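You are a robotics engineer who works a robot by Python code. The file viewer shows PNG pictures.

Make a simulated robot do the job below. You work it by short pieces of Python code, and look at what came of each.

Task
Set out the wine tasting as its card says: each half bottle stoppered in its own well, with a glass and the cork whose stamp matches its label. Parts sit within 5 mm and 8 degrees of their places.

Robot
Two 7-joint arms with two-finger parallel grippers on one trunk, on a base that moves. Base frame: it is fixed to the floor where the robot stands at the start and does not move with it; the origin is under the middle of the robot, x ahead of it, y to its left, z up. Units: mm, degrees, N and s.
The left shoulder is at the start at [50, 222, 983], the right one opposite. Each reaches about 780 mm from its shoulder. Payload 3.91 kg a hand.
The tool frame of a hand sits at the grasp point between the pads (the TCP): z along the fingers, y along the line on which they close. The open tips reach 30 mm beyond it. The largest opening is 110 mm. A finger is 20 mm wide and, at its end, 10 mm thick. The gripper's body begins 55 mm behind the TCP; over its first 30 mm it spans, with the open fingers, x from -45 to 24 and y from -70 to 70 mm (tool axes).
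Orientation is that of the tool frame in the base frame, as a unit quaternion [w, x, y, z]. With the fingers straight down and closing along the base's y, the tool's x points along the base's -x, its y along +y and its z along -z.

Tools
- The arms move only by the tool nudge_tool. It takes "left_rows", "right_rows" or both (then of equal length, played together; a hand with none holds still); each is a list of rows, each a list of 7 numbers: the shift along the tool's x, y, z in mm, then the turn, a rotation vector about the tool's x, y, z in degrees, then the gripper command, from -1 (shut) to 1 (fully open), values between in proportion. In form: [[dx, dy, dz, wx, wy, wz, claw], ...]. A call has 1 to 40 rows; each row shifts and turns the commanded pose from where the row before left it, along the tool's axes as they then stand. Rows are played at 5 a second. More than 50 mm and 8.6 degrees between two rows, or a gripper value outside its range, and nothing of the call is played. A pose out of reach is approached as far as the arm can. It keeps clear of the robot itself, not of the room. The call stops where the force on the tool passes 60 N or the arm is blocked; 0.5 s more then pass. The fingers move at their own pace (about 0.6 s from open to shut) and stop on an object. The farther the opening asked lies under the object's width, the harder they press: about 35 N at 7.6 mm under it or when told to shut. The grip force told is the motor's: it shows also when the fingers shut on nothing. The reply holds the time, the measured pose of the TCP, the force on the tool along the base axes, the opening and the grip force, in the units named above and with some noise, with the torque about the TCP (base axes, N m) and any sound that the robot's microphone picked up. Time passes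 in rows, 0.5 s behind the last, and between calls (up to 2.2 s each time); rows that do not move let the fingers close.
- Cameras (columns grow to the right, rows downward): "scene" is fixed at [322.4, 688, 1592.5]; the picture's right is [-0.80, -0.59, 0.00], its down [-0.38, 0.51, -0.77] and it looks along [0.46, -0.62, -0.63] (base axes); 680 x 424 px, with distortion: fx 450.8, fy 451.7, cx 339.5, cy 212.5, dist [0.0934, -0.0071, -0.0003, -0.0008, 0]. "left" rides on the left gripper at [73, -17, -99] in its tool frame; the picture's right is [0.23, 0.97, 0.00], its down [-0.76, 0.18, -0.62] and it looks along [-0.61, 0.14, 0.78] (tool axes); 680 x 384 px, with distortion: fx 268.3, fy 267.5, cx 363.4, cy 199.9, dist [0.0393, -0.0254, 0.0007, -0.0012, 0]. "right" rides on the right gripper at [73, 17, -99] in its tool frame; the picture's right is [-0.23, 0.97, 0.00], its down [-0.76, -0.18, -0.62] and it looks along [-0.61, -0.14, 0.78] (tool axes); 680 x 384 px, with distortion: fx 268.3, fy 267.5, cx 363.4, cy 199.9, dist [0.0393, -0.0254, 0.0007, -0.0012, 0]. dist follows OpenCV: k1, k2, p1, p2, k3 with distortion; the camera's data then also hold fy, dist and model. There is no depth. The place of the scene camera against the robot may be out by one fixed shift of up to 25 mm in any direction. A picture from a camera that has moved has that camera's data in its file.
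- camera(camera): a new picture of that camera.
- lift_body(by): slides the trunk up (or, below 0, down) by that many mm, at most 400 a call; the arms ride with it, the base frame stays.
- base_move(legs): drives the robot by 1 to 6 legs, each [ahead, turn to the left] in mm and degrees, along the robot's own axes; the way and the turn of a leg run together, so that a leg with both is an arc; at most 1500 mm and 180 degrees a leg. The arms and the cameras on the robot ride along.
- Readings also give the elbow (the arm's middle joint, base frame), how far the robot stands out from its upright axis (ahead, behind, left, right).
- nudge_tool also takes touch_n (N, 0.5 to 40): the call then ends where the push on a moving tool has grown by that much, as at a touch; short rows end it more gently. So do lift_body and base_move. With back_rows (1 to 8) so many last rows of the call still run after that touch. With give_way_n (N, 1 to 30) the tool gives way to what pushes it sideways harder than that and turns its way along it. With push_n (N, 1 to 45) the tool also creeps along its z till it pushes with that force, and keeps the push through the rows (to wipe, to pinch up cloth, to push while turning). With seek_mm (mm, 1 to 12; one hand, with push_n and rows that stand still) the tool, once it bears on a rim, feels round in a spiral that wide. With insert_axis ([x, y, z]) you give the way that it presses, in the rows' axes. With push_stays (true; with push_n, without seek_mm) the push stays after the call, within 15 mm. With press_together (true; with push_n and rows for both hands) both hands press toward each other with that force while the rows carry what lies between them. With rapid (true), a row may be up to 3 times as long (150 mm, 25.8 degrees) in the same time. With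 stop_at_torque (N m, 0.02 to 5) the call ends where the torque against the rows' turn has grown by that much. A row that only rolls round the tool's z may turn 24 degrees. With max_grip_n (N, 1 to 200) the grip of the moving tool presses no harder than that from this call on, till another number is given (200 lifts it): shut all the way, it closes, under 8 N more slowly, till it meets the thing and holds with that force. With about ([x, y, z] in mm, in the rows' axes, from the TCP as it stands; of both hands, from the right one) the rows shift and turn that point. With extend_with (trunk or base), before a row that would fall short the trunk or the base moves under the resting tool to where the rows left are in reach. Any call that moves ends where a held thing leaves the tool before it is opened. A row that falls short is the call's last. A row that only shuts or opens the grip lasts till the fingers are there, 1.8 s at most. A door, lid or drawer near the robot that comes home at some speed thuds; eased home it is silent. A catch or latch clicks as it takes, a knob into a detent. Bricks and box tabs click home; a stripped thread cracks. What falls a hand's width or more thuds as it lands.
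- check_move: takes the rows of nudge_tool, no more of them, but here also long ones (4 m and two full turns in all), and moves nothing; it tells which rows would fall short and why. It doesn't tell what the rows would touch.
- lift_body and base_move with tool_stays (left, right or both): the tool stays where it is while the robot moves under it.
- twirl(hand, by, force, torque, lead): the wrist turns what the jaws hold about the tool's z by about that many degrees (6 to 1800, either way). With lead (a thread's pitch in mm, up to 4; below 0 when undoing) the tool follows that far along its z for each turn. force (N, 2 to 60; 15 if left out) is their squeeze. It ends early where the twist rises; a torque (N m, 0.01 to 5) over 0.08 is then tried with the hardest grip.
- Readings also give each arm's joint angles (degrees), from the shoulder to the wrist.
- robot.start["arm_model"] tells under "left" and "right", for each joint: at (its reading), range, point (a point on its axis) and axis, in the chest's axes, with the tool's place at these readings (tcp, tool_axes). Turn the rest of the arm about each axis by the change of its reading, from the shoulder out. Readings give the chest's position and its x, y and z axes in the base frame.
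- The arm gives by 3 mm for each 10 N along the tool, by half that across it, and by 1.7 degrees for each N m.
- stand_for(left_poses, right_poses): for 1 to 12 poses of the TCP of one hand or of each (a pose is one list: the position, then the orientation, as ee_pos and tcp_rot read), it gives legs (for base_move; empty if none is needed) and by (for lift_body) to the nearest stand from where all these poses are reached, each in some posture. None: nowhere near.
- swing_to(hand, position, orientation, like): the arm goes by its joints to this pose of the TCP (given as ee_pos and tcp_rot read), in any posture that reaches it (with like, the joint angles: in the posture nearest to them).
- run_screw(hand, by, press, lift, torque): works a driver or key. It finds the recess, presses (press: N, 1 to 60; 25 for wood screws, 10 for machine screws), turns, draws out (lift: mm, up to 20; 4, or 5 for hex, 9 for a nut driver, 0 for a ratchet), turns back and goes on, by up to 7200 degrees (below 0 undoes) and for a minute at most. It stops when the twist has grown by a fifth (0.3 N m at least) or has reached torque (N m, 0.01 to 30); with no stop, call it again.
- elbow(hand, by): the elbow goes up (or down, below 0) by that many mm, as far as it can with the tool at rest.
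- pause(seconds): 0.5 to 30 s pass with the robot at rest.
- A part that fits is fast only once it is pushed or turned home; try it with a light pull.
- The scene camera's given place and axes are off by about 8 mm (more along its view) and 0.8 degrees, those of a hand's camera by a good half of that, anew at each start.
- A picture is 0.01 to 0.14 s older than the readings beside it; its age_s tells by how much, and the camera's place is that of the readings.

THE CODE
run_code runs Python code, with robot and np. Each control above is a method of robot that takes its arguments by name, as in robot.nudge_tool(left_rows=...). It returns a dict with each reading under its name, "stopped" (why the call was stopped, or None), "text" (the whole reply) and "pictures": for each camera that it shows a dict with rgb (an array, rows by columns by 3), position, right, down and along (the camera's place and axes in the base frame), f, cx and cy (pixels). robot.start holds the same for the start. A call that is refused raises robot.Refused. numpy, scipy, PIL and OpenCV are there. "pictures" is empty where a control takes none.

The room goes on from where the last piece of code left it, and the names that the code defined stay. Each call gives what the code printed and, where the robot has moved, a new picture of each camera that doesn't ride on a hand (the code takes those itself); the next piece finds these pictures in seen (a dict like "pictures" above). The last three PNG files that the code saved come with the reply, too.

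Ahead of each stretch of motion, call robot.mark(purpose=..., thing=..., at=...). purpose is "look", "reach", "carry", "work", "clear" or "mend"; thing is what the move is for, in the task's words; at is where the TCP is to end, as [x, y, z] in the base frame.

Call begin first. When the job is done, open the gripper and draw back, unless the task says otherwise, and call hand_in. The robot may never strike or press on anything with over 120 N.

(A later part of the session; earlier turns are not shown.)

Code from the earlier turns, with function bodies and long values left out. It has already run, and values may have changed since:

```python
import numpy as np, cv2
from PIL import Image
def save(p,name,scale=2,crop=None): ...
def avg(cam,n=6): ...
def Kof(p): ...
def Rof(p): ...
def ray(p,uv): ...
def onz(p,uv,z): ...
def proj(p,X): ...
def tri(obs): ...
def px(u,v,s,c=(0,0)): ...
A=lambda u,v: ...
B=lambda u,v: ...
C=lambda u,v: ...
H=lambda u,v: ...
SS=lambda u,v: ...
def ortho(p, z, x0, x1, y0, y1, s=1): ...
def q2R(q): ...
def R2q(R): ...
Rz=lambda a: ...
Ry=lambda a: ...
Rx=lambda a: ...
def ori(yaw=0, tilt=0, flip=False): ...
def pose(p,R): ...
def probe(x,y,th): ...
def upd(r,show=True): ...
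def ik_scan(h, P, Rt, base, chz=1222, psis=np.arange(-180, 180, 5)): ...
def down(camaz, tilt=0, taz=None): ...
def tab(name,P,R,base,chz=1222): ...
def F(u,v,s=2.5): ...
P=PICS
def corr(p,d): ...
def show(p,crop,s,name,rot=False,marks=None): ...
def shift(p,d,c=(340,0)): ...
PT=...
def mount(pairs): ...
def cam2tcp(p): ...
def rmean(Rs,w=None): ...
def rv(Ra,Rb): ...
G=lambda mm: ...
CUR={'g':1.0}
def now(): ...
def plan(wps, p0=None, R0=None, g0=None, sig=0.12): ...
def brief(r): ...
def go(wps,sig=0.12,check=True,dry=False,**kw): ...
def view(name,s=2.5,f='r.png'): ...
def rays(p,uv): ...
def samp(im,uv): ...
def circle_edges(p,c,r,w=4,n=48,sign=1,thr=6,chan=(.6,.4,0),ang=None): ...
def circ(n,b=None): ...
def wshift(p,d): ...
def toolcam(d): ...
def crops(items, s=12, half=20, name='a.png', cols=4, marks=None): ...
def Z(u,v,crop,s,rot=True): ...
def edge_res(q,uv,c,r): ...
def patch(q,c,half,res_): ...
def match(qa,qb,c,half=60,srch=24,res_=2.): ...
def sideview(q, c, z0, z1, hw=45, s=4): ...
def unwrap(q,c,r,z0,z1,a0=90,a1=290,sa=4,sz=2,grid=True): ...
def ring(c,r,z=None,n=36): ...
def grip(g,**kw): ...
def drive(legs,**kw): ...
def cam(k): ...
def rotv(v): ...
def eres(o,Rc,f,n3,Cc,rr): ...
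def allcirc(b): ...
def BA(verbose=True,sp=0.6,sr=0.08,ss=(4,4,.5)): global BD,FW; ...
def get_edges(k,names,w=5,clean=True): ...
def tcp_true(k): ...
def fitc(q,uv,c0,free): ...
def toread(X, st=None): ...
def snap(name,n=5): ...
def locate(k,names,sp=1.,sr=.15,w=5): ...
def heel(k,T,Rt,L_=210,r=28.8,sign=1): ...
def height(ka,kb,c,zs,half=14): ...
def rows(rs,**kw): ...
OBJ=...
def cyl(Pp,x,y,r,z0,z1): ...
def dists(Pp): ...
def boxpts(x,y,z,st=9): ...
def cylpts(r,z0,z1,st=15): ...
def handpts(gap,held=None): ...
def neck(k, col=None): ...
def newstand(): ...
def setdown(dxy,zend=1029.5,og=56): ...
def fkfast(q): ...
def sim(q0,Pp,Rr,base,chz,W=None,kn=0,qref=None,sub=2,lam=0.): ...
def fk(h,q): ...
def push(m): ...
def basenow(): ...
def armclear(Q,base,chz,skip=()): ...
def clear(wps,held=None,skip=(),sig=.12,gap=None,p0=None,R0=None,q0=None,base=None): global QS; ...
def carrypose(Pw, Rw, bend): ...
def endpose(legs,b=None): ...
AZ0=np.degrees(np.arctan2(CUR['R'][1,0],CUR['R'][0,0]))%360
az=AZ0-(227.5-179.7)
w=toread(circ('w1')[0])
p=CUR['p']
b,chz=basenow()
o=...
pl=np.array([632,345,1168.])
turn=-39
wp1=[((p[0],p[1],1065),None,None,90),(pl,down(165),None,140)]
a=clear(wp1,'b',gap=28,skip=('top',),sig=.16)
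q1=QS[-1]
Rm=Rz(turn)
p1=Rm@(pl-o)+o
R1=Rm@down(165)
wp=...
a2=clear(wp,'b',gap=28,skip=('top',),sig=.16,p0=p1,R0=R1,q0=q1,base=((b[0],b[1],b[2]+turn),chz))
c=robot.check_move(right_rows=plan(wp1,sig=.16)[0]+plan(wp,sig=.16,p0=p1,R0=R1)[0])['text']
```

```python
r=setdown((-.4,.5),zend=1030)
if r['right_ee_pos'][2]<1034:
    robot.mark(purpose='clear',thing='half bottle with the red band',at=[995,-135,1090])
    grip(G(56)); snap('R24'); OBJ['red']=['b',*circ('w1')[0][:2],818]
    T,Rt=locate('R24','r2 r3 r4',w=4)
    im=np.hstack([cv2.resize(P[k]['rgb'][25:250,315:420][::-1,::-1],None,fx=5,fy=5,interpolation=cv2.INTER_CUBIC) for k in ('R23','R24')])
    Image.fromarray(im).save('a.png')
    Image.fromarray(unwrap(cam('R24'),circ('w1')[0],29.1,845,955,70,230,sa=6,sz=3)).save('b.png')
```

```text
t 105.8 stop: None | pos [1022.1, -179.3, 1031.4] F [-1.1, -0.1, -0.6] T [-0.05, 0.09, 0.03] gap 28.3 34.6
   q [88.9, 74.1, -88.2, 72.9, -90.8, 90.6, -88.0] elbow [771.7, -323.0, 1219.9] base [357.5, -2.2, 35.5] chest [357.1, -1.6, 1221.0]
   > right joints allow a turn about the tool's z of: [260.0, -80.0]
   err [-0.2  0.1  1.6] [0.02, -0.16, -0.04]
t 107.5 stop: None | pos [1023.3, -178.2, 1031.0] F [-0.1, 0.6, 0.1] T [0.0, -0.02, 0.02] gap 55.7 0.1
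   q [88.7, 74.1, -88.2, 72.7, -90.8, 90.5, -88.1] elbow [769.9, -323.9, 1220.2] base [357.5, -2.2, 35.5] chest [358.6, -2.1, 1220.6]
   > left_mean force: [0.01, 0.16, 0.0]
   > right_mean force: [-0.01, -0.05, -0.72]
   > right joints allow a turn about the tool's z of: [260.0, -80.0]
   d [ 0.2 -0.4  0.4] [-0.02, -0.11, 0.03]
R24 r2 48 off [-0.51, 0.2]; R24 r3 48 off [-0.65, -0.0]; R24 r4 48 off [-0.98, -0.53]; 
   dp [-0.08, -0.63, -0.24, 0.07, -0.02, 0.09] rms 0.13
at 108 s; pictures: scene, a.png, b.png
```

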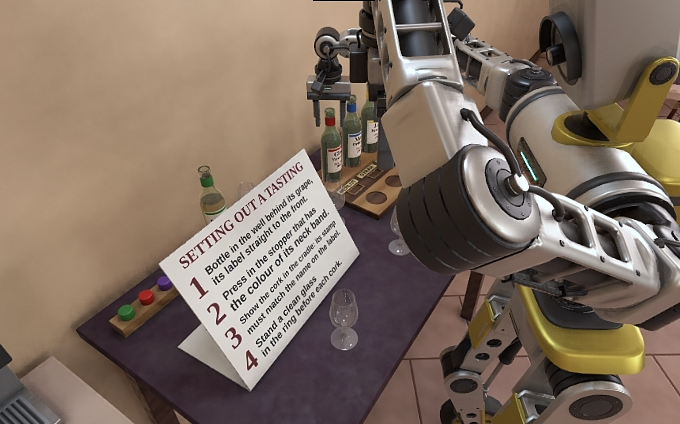

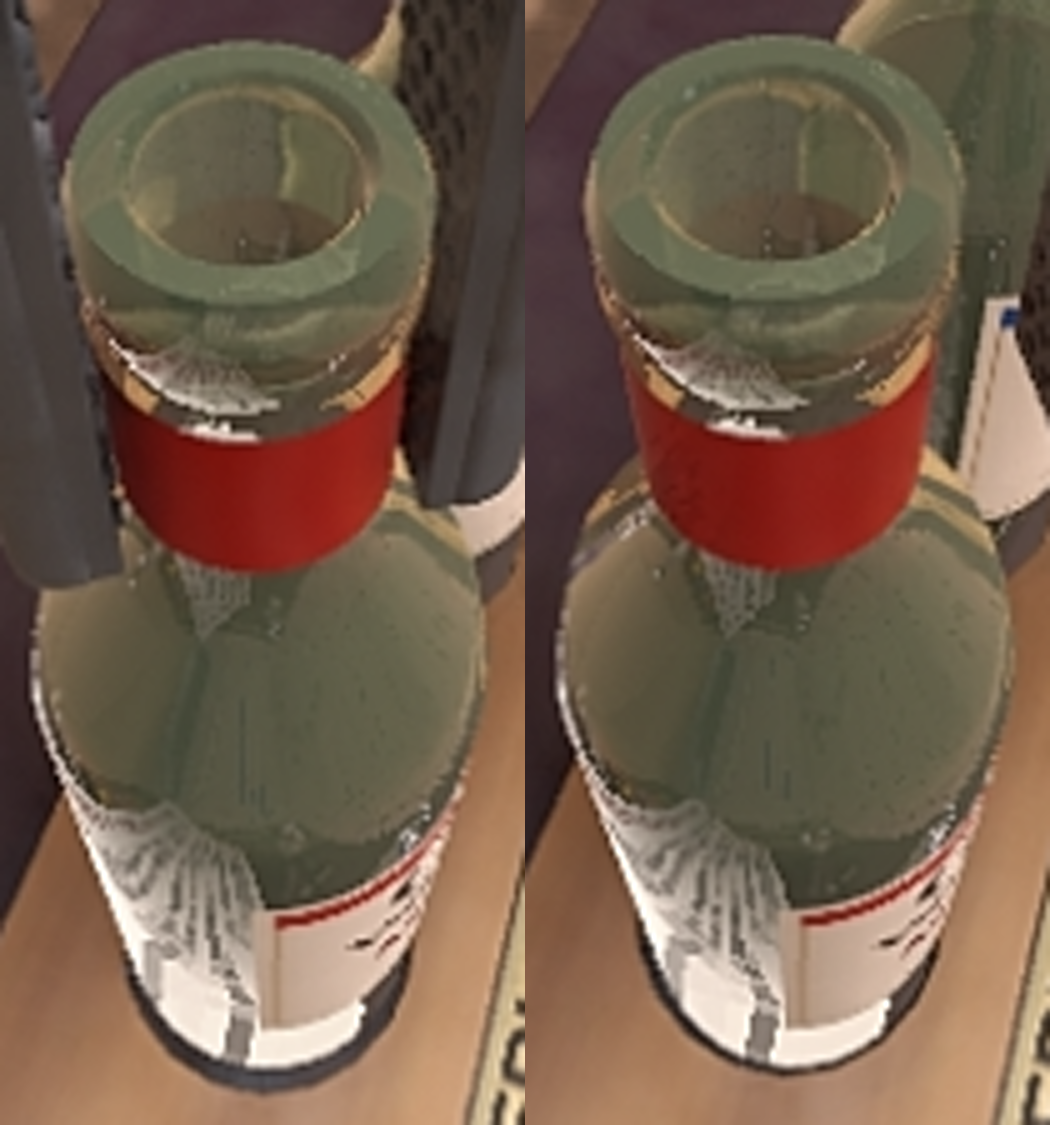

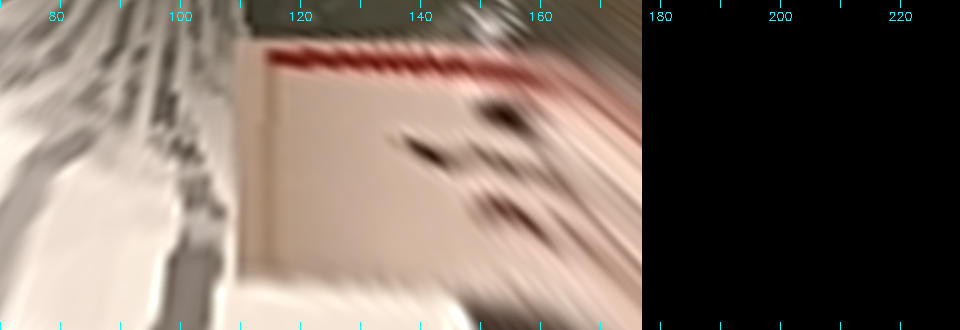

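```python
c=PT['green']; robot.mark(purpose='reach',thing='half bottle with the green band',at=[c[0],c[1],1011])
wp=[((1000,-142,1055),None,None,110),((1025,30,1100),down(140),None,190)]
if clear(wp,sig=.16)>7:
    go(wp,sig=.16); drive([[0,89-basenow()[0][2]]],tool_stays='right'); newstand()
    wp=[((c[0],c[1],1085),down(142),None,160),((c[0],c[1],1068),None,None,60)]
    if clear(wp)>7:
        go(wp); snap('R25'); view('R25')
```

```text
11 rows; clearance {'red': (13, 1)}
   arm {} q end [ 97.  43. -88.  57. -89.  98. -91.] elbow [ 825. -174. 1249.] margin [73. 66. 59. 55. 73. 17. 81.]
t 110.0 stop: None | pos [1025.2, 28.4, 1099.1] F [-0.7, -0.9, 0.2] T [0.0, 0.01, -0.02] gap 55.7 0.1
   q [95.0, 42.9, -84.4, 56.5, -91.8, 99.4, -90.5] elbow [823.5, -172.8, 1242.6] base [357.5, -2.3, 35.5] chest [358.6, -2.2, 1220.6]
   > right joints allow a turn about the tool's z of: [260.0, -80.0]
   err [-0.3 -1.  -0.6] [-0.14, 0.03, 0.37]
t 118.1 stop: None | pos [1024.9, 28.9, 1099.1] F [0.1, -0.6, -0.5] T [0.0, 0.02, 0.0] gap 55.7 0.1
   q [98.4, 131.9, -77.1, 87.9, -96.5, 108.7, -96.9] elbow [812.0, -142.9, 1196.2] base [360.1, -2.4, 88.9] chest [357.4, -1.5, 1220.6]
   now [1024.9   29.  1099.1] camaz 140.1 z [0.0001, 0.0049, -1.0]
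10 rows; clearance {'green': (18, 9), 'wall': (-22, 7)}
   arm {'wall': (8, 9)} q end [ 81. 100. -75.  54. -92.  96. -99.] elbow [ 876.    8. 1231.] margin [72. 15. 69. 52. 68.  6. 73.]
at 118 s; pictures: scene
```

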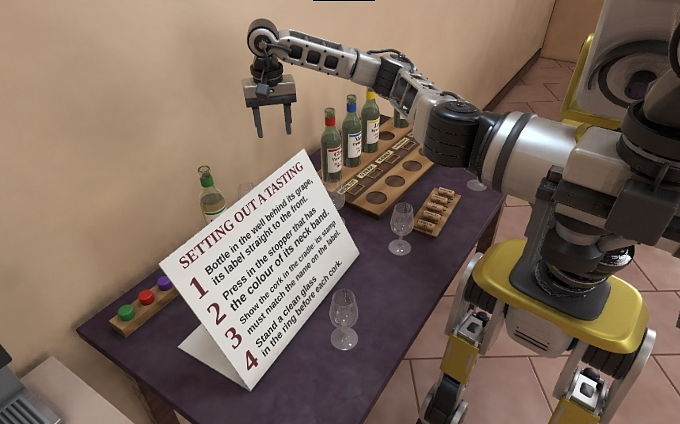

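```python
show(P['R2'],(0,120,270,250),6,'a.png',True)
show(P['R15'],(370,100,470,290),6,'b.png',True)
for k,uvs in (('R1',[(1210,420),(1690,308)]),('R2',[(1060,572),(1690,402)]),('R3',[(830,440),(965,335)])):
    for uv in uvs: print(k,onz(cam(k),F(*uv),0))
for k,uvs in (('R12',[(250,617),(1690,425)]),('R11',[(170,567),(1490,411)]),('R15',[(466,624),(332,955)])):
    for uv in uvs: print(k,'table back edge',onz(cam(k),F(*uv),798))
```

```text
R1 [ 1269.  -1785.1     0. ]
R1 [ 1359.1 -3752.4     0. ]
R2 [ 1244.7 -1140.5     0. ]
R2 [ 1343. -3282.     0.]
R3 [ 1253.7 -1178.      0. ]
R3 [ 1271.7 -1708.1     0. ]
R12 table back edge [1159.9  223.2  798. ]
R12 table back edge [1199.2 -591.1  798. ]
R11 table back edge [1165.8   78.4  798. ]
R11 table back edge [1201.8 -647.9  798. ]
R15 table back edge [1201.1 -648.   798. ]
R15 table back edge [1195.3 -504.5  798. ]
at 118 s; pictures: a.png, b.png
```

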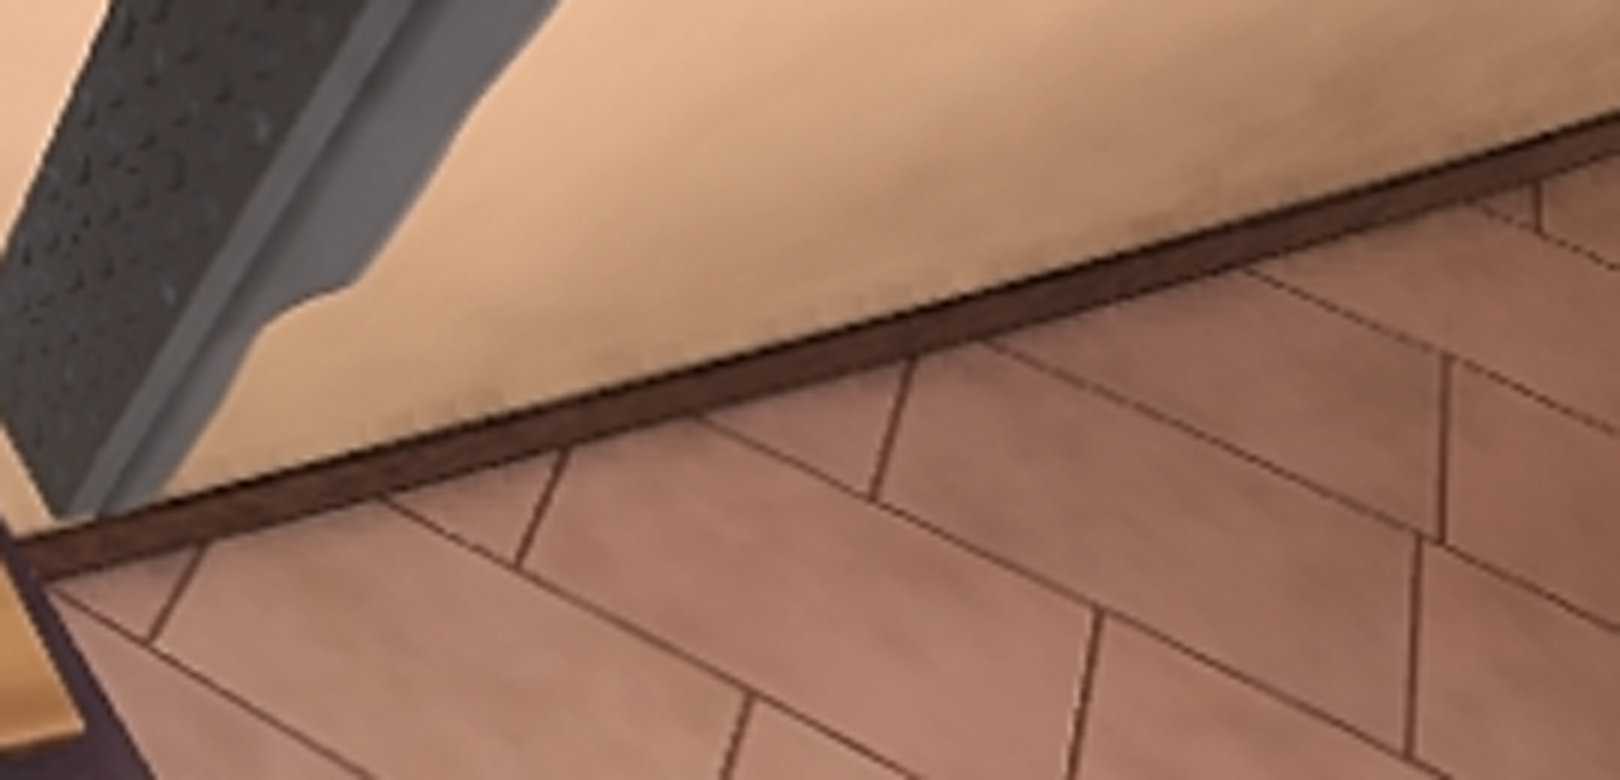

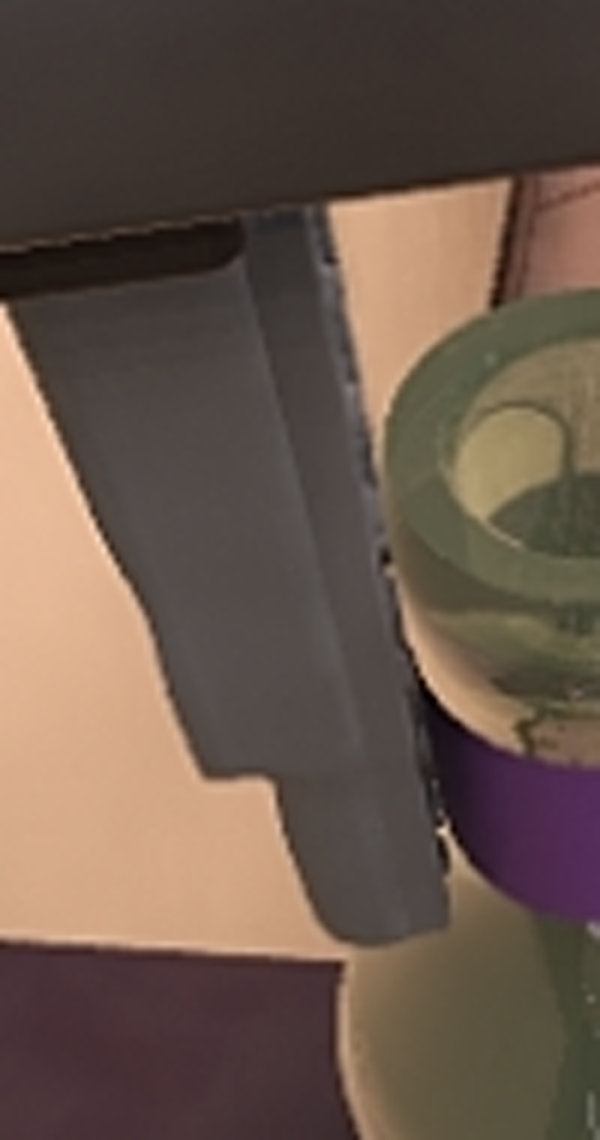

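```python
_dists=dists
def dists(Pp):
    o=_dists(Pp); o['wall']=(1222-(Pp[:,1]+648)*.049)-Pp[:,0]; return o
c=PT['green']
wp=[((c[0]-22,c[1]-25,1090),down(177),None,170),((c[0]-2,c[1],1066),None,None,70)]
if clear(wp)>7:
    go(wp); snap('R25'); view('R25')
```

```text
11 rows; clearance {'green': (16, 9), 'wall': (29, 10)}
   arm {'wall': (34, 11)} q end [  81.  100.  -76.   55.  -91.   95. -133.] elbow [ 876.    6. 1231.] margin [72. 15. 70. 53. 68.  6. 39.]
t 120.7 stop: None | pos [1097.6, 189.5, 1065.7] F [0.5, 0.4, -0.4] T [-0.02, 0.01, 0.01] gap 55.7 0.1
   q [82.2, 100.6, -77.2, 55.7, -91.8, 94.9, -132.7] elbow [874.0, 4.6, 1231.4] base [360.1, -2.4, 88.9] chest [357.9, -1.7, 1221.8]
   > right joints allow a turn about the tool's z of: [300.0, -40.0]
   err [ 0.3 -0.2 -0.1] [-0.02, -0.08, 0.18]
at 121 s; pictures: scene, r.png
```

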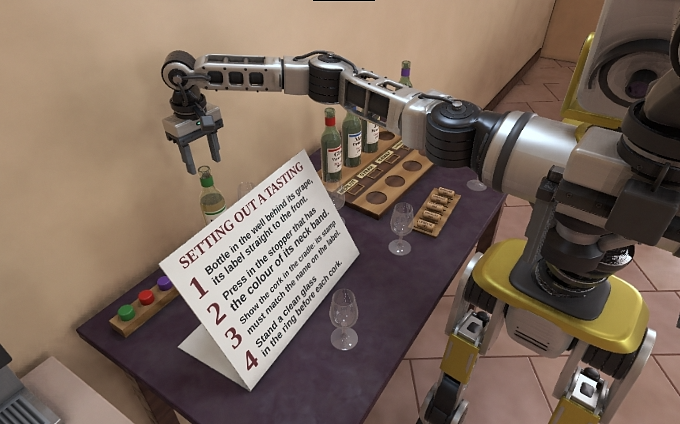

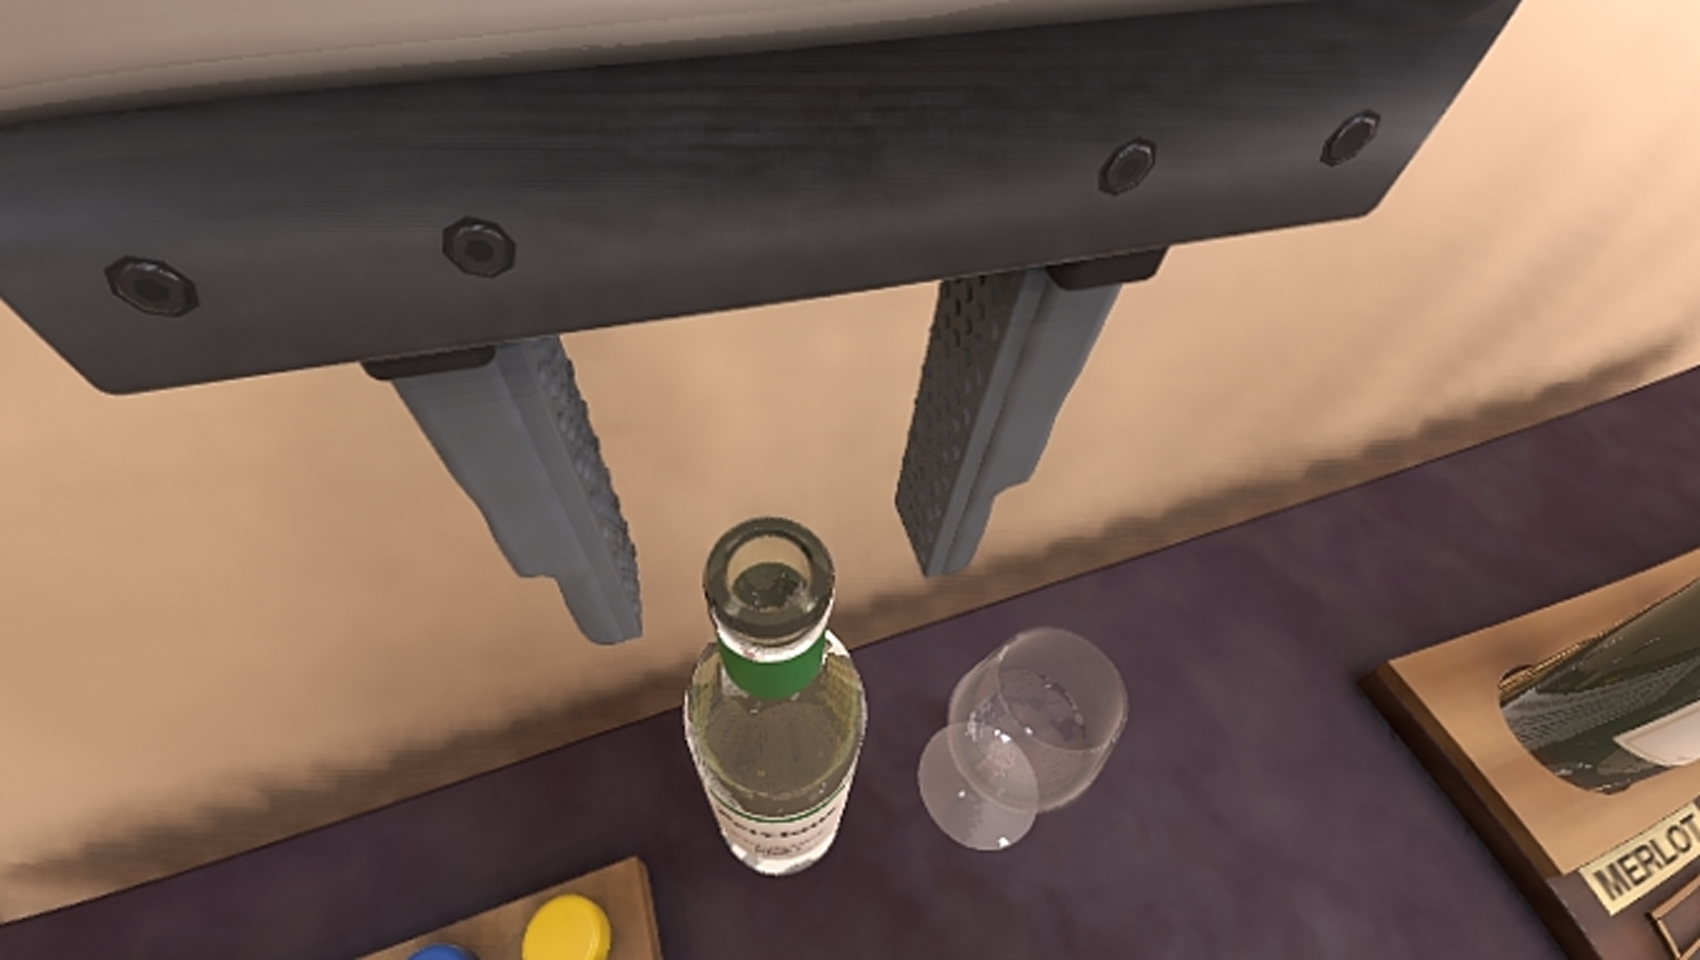

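```python
T,Rt=tcp_true('R25'); c=onz(cam('R25'),F(769,570),1025); print(c,PT['green'],'g5',onz(cam('R25'),F(978,786),800))
cg=c.copy(); c=c+(CUR['p']-T)
wp=[((c[0],c[1],1058),down(177),None,40),((c[0],c[1],1011.3),None,None,70)]
if clear(wp)>7:
    go(wp); snap('R26'); view('R26')
    im=np.hstack([cv2.resize(P[k]['rgb'][25:250,315:420][::-1,::-1],None,fx=5,fy=5,interpolation=cv2.INTER_CUBIC) for k in ('R7','R26')])
    Image.fromarray(im).save('a.png')
    Image.fromarray(np.vstack([unwrap(cam(k),cg,29.1,825,935,90,270,sa=6,sz=3) for k in ('R26','R12','S0')])).save('b.png')
```

```text
[1101.7  189.6 1025. ] [1098.8  189.2 1023.5] g5 [1082.5   94.4  800. ]
7 rows; clearance {'green': (12, 2), 'wall': (24, 2)}
   arm {'wall': (29, 7)} q end [  80.   99.  -88.   53.  -84.   84. -134.] elbow [ 877.   11. 1227.] margin [88. 46. 59. 51. 72. 20. 38.]
t 122.3 stop: None | pos [1101.6, 189.8, 1012.1] F [0.0, -0.3, -0.2] T [-0.02, -0.01, 0.01] gap 55.7 0.1
   q [78.4, 99.4, -87.2, 53.3, -83.4, 84.1, -134.3] elbow [877.3, 12.9, 1227.9] base [360.1, -2.4, 88.9] chest [357.9, -1.6, 1221.8]
   > right joints allow a turn about the tool's z of: [300.0, -30.0]
   err [ 0.2 -0.2  0.7] [-0.02, -0.13, 0.22]
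at 122 s; pictures: scene, r.png, a.png, b.png
```

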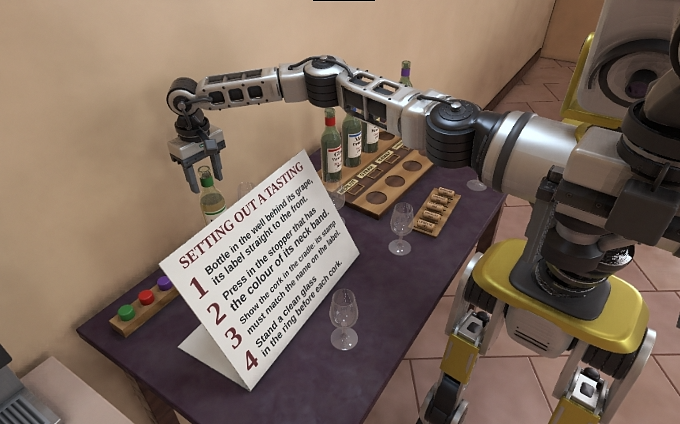

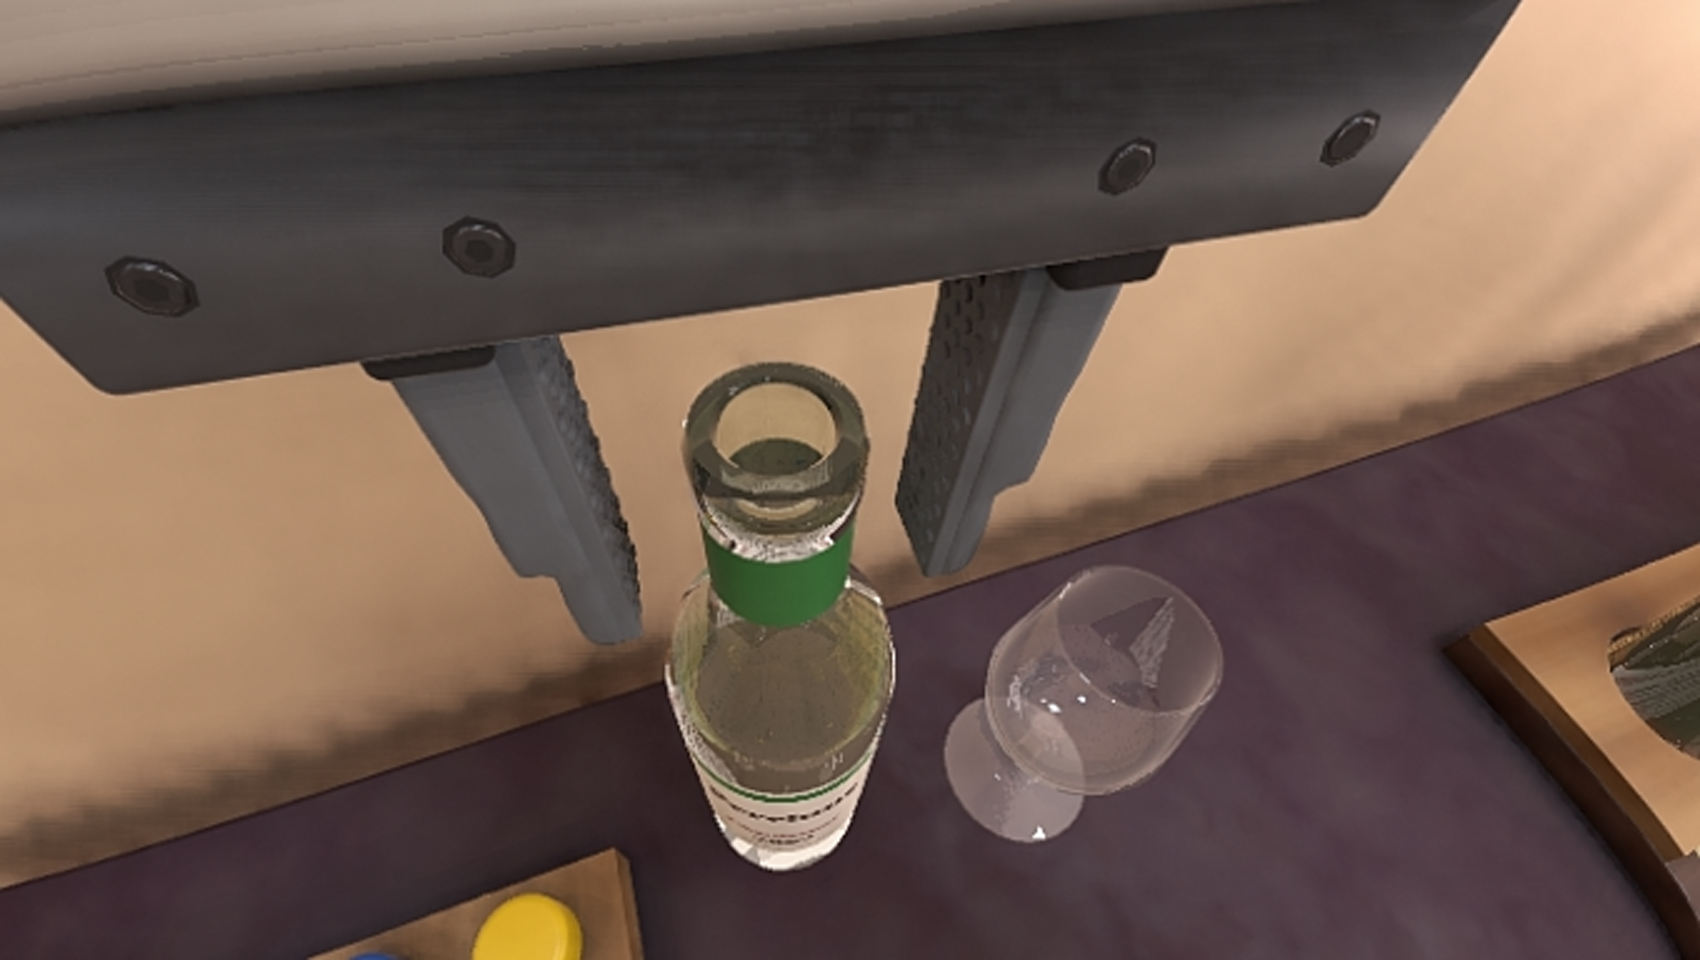

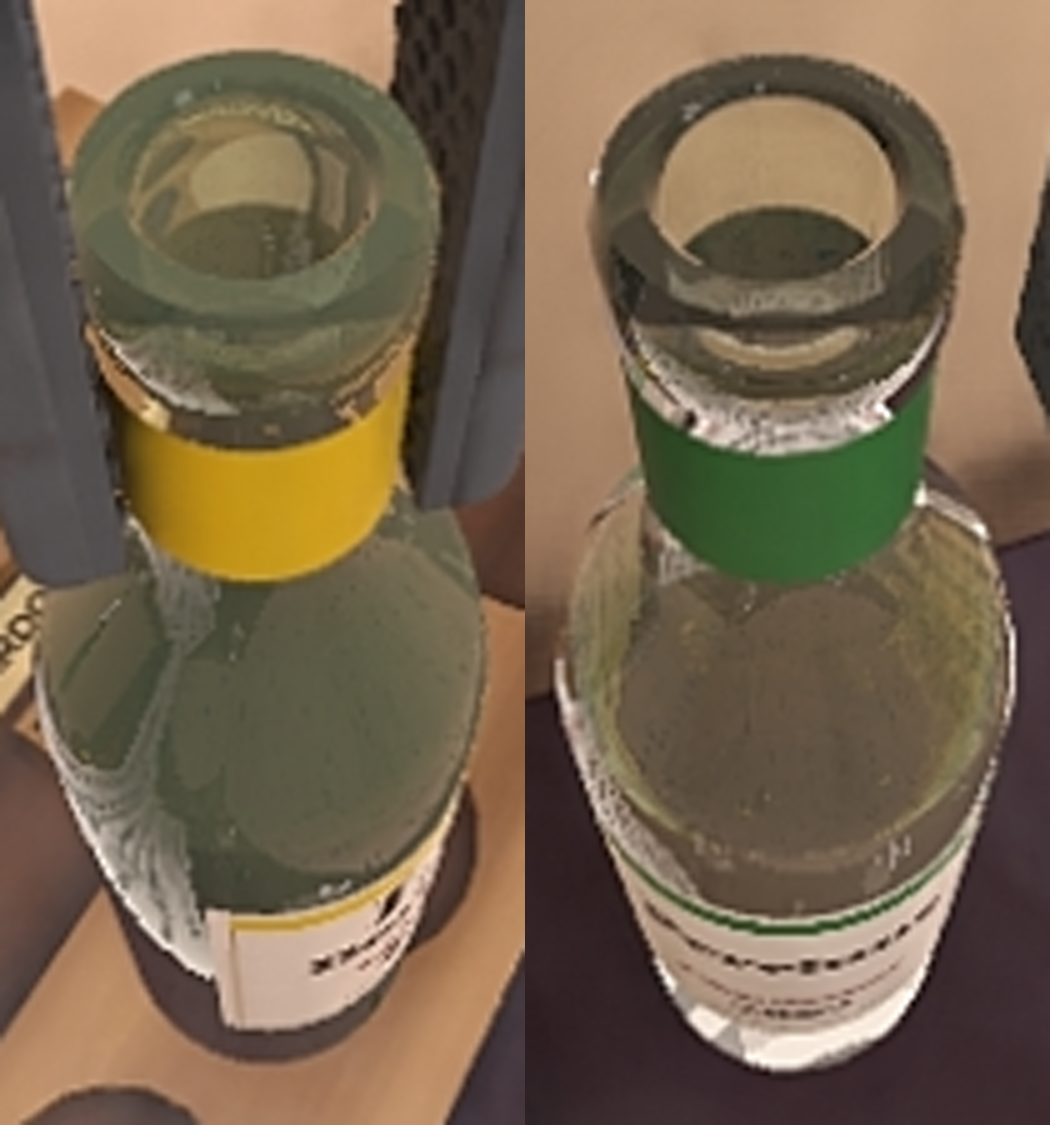

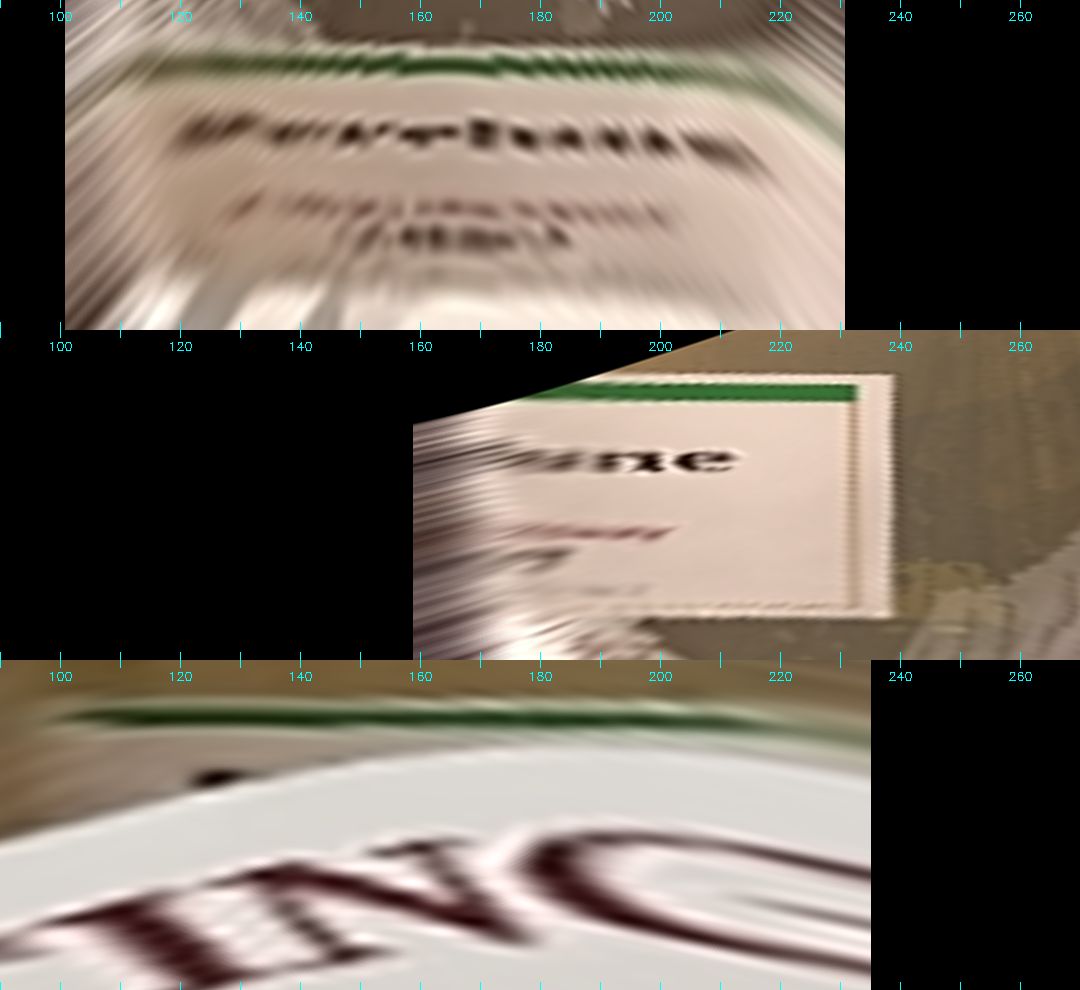

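```python
rows([[.5,0,.3,0,0,0,G(45)],[0,0,0,0,0,0,-1]])
AZ0=np.degrees(np.arctan2(CUR['R'][1,0],CUR['R'][0,0]))%360; az=AZ0+(179.7-166.8); print(az)
w=toread(circ('w4')[0]); p=CUR['p']; OBJ.pop('green'); OBJ['g5'][1:3]=[1082.3,93.5]
robot.mark(purpose='carry',thing='half bottle with the green band',at=[w[0],w[1],1031])
pl=np.array([1098,186,1168.]); wp1=[((p[0],p[1],1060),None,None,90),(pl,down(180),None,130)]
a=clear(wp1,'b',gap=28,skip=('top',),sig=.16); q1=QS[-1]
legs=[[-305,2]]; b,chz=basenow(); be=endpose(legs); Rm=Rz(be[2]-b[2]); p1=Rm@(pl-[b[0],b[1],0])+[be[0],be[1],0]; R1=Rm@down(180); print(be,p1)
wpb=lambda:[((1110,-190,1140),down(186),None,150),((1110,-445,1075),down(az),None,160),((1075,w[1],1070),None,None,110),((w[0],w[1],1066),None,None,100),((w[0],w[1],1048),None,None,45)]
a2=clear(wpb(),'b',gap=28,skip=('top',),sig=.16,p0=p1,R0=R1,q0=q1,base=(be,chz))
c=robot.check_move(right_rows=plan(wp1,sig=.16)[0]+plan(wpb(),sig=.16,p0=p1,R0=R1)[0])['text']; print(c)
```

```text
t 123.6 stop: None | pos [1101.5, 189.7, 1011.9] F [0.4, -0.4, -1.6] T [0.03, 0.0, 0.02] gap 28.0 35.2
   q [78.3, 99.4, -87.3, 53.3, -83.3, 84.1, -134.3] elbow [877.3, 12.9, 1227.9] base [360.1, -2.4, 88.9] chest [357.9, -1.7, 1221.8]
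   > right joints allow a turn about the tool's z of: [300.0, -30.0]
189.76428531870738
11 rows; clearance {'g5': (38, 8), 'wall': (24, 0)}
   arm {'wall': (29, 0)} q end [  84.   92.  -46.   47. -118.  117. -143.] elbow [ 879.   43. 1235.] margin [86. 47. 60. 45. 46. -2. 29.]
(np.float64(357.51929779647236), np.float64(-306.68427790785285), np.float64(90.92847953234241)) [1090.6  -93.3 1168. ]
22 rows; clearance {'yel': (30, 10), 'pur': (43, 21), 'blue': (31, 7), 'red': (25, 4), 'wall': (36, 4)}
   arm {'wall': (41, 5)} q end [  92.  153.  -86.   72.  -93.   94. -180.] elbow [ 736. -507. 1216.] margin [ 78.  -6.  61.  41.  46.  -2. -17.]
right hand would fall short: row 22, 23, 24, 25 (row 22: joint 7 at its end (1 is at the shoulder); short by 18.0 mm and 1.0 degrees; another posture of the arm reaches the last pose; with extend_with the robot looks for a place from which the rows are in reach)
at 124 s; pictures: scene
```

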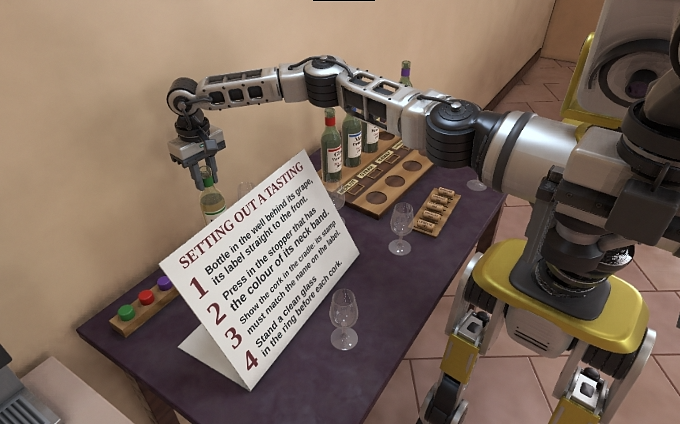

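```python
pl=np.array([1108,186,1162.]); wp1=[((p[0],p[1],1060),None,None,90),(pl,down(183),None,130)]
a=clear(wp1,'b',gap=28,skip=('top',),sig=.16); q1=QS[-1]
legs=[[-372,0],[0,-16]]; be=endpose(legs); Rm=Rz(be[2]-b[2]); p1=Rm@(pl-[b[0],b[1],0])+[be[0],be[1],0]; R1=Rm@down(183); print(be,p1)
def ridecheck(legs,pl,Rl,gap,held=None,q=None,skip=()):
    b,chz=basenow(); best={}; cur=b; Qs=[]
    for d,t in legs:
        for f in np.linspace(0,1,16):
            e=endpose([[d*f,t*f]],cur); Rm=Rz(e[2]-b[2]); X=handpts(gap,held)@(Rm@Rl).T+Rm@(np.array(pl)-[b[0],b[1],0])+[e[0],e[1],0]
            for n,dd in dists(X).items():
                if n not in skip: best[n]=min(best.get(n,999),dd.min())
            if q is not None:
                pts=fk('right',q)[2]@Rz(e[2]).T+[e[0],e[1],chz]; S,E,W=pts[1],pts[3],pts[5]; tt=np.linspace(0,1,14)[:,None]
                for n,dd in dists(np.vstack([S+(E-S)*tt,E+(W-E)*tt,E])).items(): best['arm '+n]=min(best.get('arm '+n,999),(dd-np.r_[[55]*14,[50]*14,62]).min())
        cur=endpose([[d,t]],cur)
    print('   ride',{n:round(v) for n,v in best.items() if v<45}); return min(best.values())
a3=ridecheck(legs,pl,down(183),28,'b',q1)
wpb=lambda:[((1110,-455,1095),down(182),None,130),((1075,w[1],1072),down(186),None,110),((w[0],w[1],1066),down(az),None,100),((w[0],w[1],1048),None,None,45)]
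a2=clear(wpb(),'b',gap=28,skip=('top',),sig=.16,p0=p1,R0=R1,q0=q1,base=(be,chz))
c=robot.check_move(right_rows=plan(wp1,sig=.16)[0]+plan(wpb(),sig=.16,p0=p1,R0=R1)[0])['text']; print(c)
```

```text
10 rows; clearance {'g5': (39, 7), 'wall': (18, 8)}
   arm {'wall': (23, 9)} q end [  88.   90.  -47.   42. -123.  116. -150.] elbow [ 879.   55. 1235.] margin [82. 47. 60. 40. 41. -1. 22.]
(np.float64(350.9434251442934), np.float64(-373.6349487024269), np.float64(72.92847953234241)) [1123.7 -400.  1162. ]
   ride {'yel': 44, 'g5': 20, 'blue': 39, 'red': 20, 'wall': 18, 'arm wall': 23}
14 rows; clearance {'yel': (42, 9), 'pur': (43, 13), 'wall': (24, 0)}
   arm {'wall': (36, 0)} q end [  85.  127.  -86.   87.  -87.   90. -157.] elbow [ 770. -619. 1236.] margin [82. 20. 61. 40. 41. -1. 11.]
every row is in reach
at 124 s; pictures: scene
```

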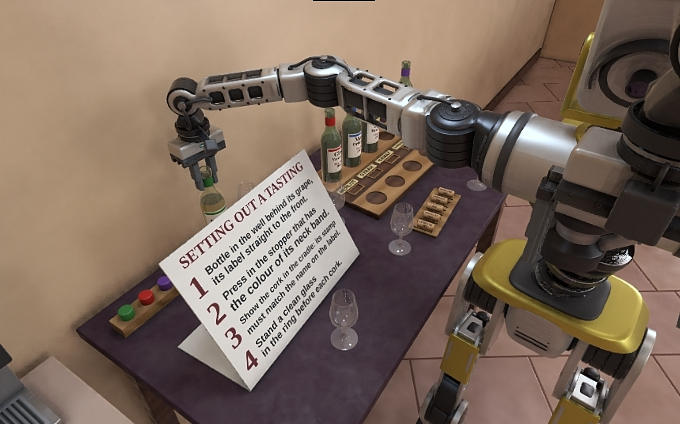

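```python
go(wp1,sig=.16); drive([[-372,0],[0,-15]]); newstand()
w=toread(circ('w4')[0])
if clear(wpb(),'b',gap=28,skip=('top',),sig=.16)>12:
    go(wpb(),sig=.16); snap('R27'); view('R27')
    T,Rt=locate('R27','w4',w=4); print('T',T,'heel',T+Rt@[0,0,213],'well',circ('w4')[0])
    show(P['R27'],(325,15,415,110),10,'d.png',True,proj(cam('R27'),ring(*circ('w4'),n=72)))
```

```text
t 127.6 stop: None | pos [1109.2, 188.5, 1160.5] F [-0.4, -0.5, -5.7] T [-0.01, 0.0, 0.0] gap 28.0 35.1
   q [8.5, 111.3, -27.4, 40.9, -62.8, 94.8, -148.7] elbow [863.4, 43.3, 1318.9] base [360.1, -2.4, 88.9] chest [358.1, -1.5, 1218.5]
   > right joints allow a turn about the tool's z of: [340.0, -20.0]
   err [ 1.1  2.7 -1.7] [0.19, 0.18, -0.02]
t 131.2 stop: None | pos [1124.8, -388.9, 1160.7] F [0.3, 0.5, -6.3] T [0.03, -0.02, 0.0] gap 28.0 34.7
   q [8.3, 111.3, -27.3, 40.6, -62.8, 94.9, -148.9] elbow [849.4, -465.3, 1317.6] base [355.3, -371.6, 73.6] chest [350.4, -372.0, 1217.9]
   now [1124.4 -389.  1160.7] camaz 167.7 z [-0.0033, -0.0018, -1.0]
14 rows; clearance {'yel': (42, 9), 'pur': (43, 13), 'wall': (23, 0)}
   arm {'wall': (34, 0)} q end [  59.  130.  -83.   86.  -69.   75. -161.] elbow [ 768. -597. 1309.] margin [74. 17. 64. 39. 95. 20.  6.]
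t 134.6 stop: None | pos [1022.0, -479.8, 1049.4] F [0.0, 0.2, -5.5] T [-0.02, -0.03, 0.01] gap 28.0 35.4
   q [47.8, 130.5, -82.3, 86.4, -60.1, 67.7, -164.1] elbow [770.2, -579.2, 1339.4] base [355.2, -371.6, 73.6] chest [350.2, -371.9, 1217.9]
   > right joints allow a turn about the tool's z of: [360.0, -10.0]
   err [0.3 0.7 1.4] [0.0, 0.02, 0.19]
R27 w4 23 off [0.02, 0.45]; 
   dp [0.02, -0.24, -0.24, -0.02, 0.0, -0.01] rms 0.26
T [1022.1 -479.6 1048.5] heel [1022.  -479.7  835.5] well [1021.9 -479.7  827.7]
at 135 s; pictures: scene, r.png, d.png
```

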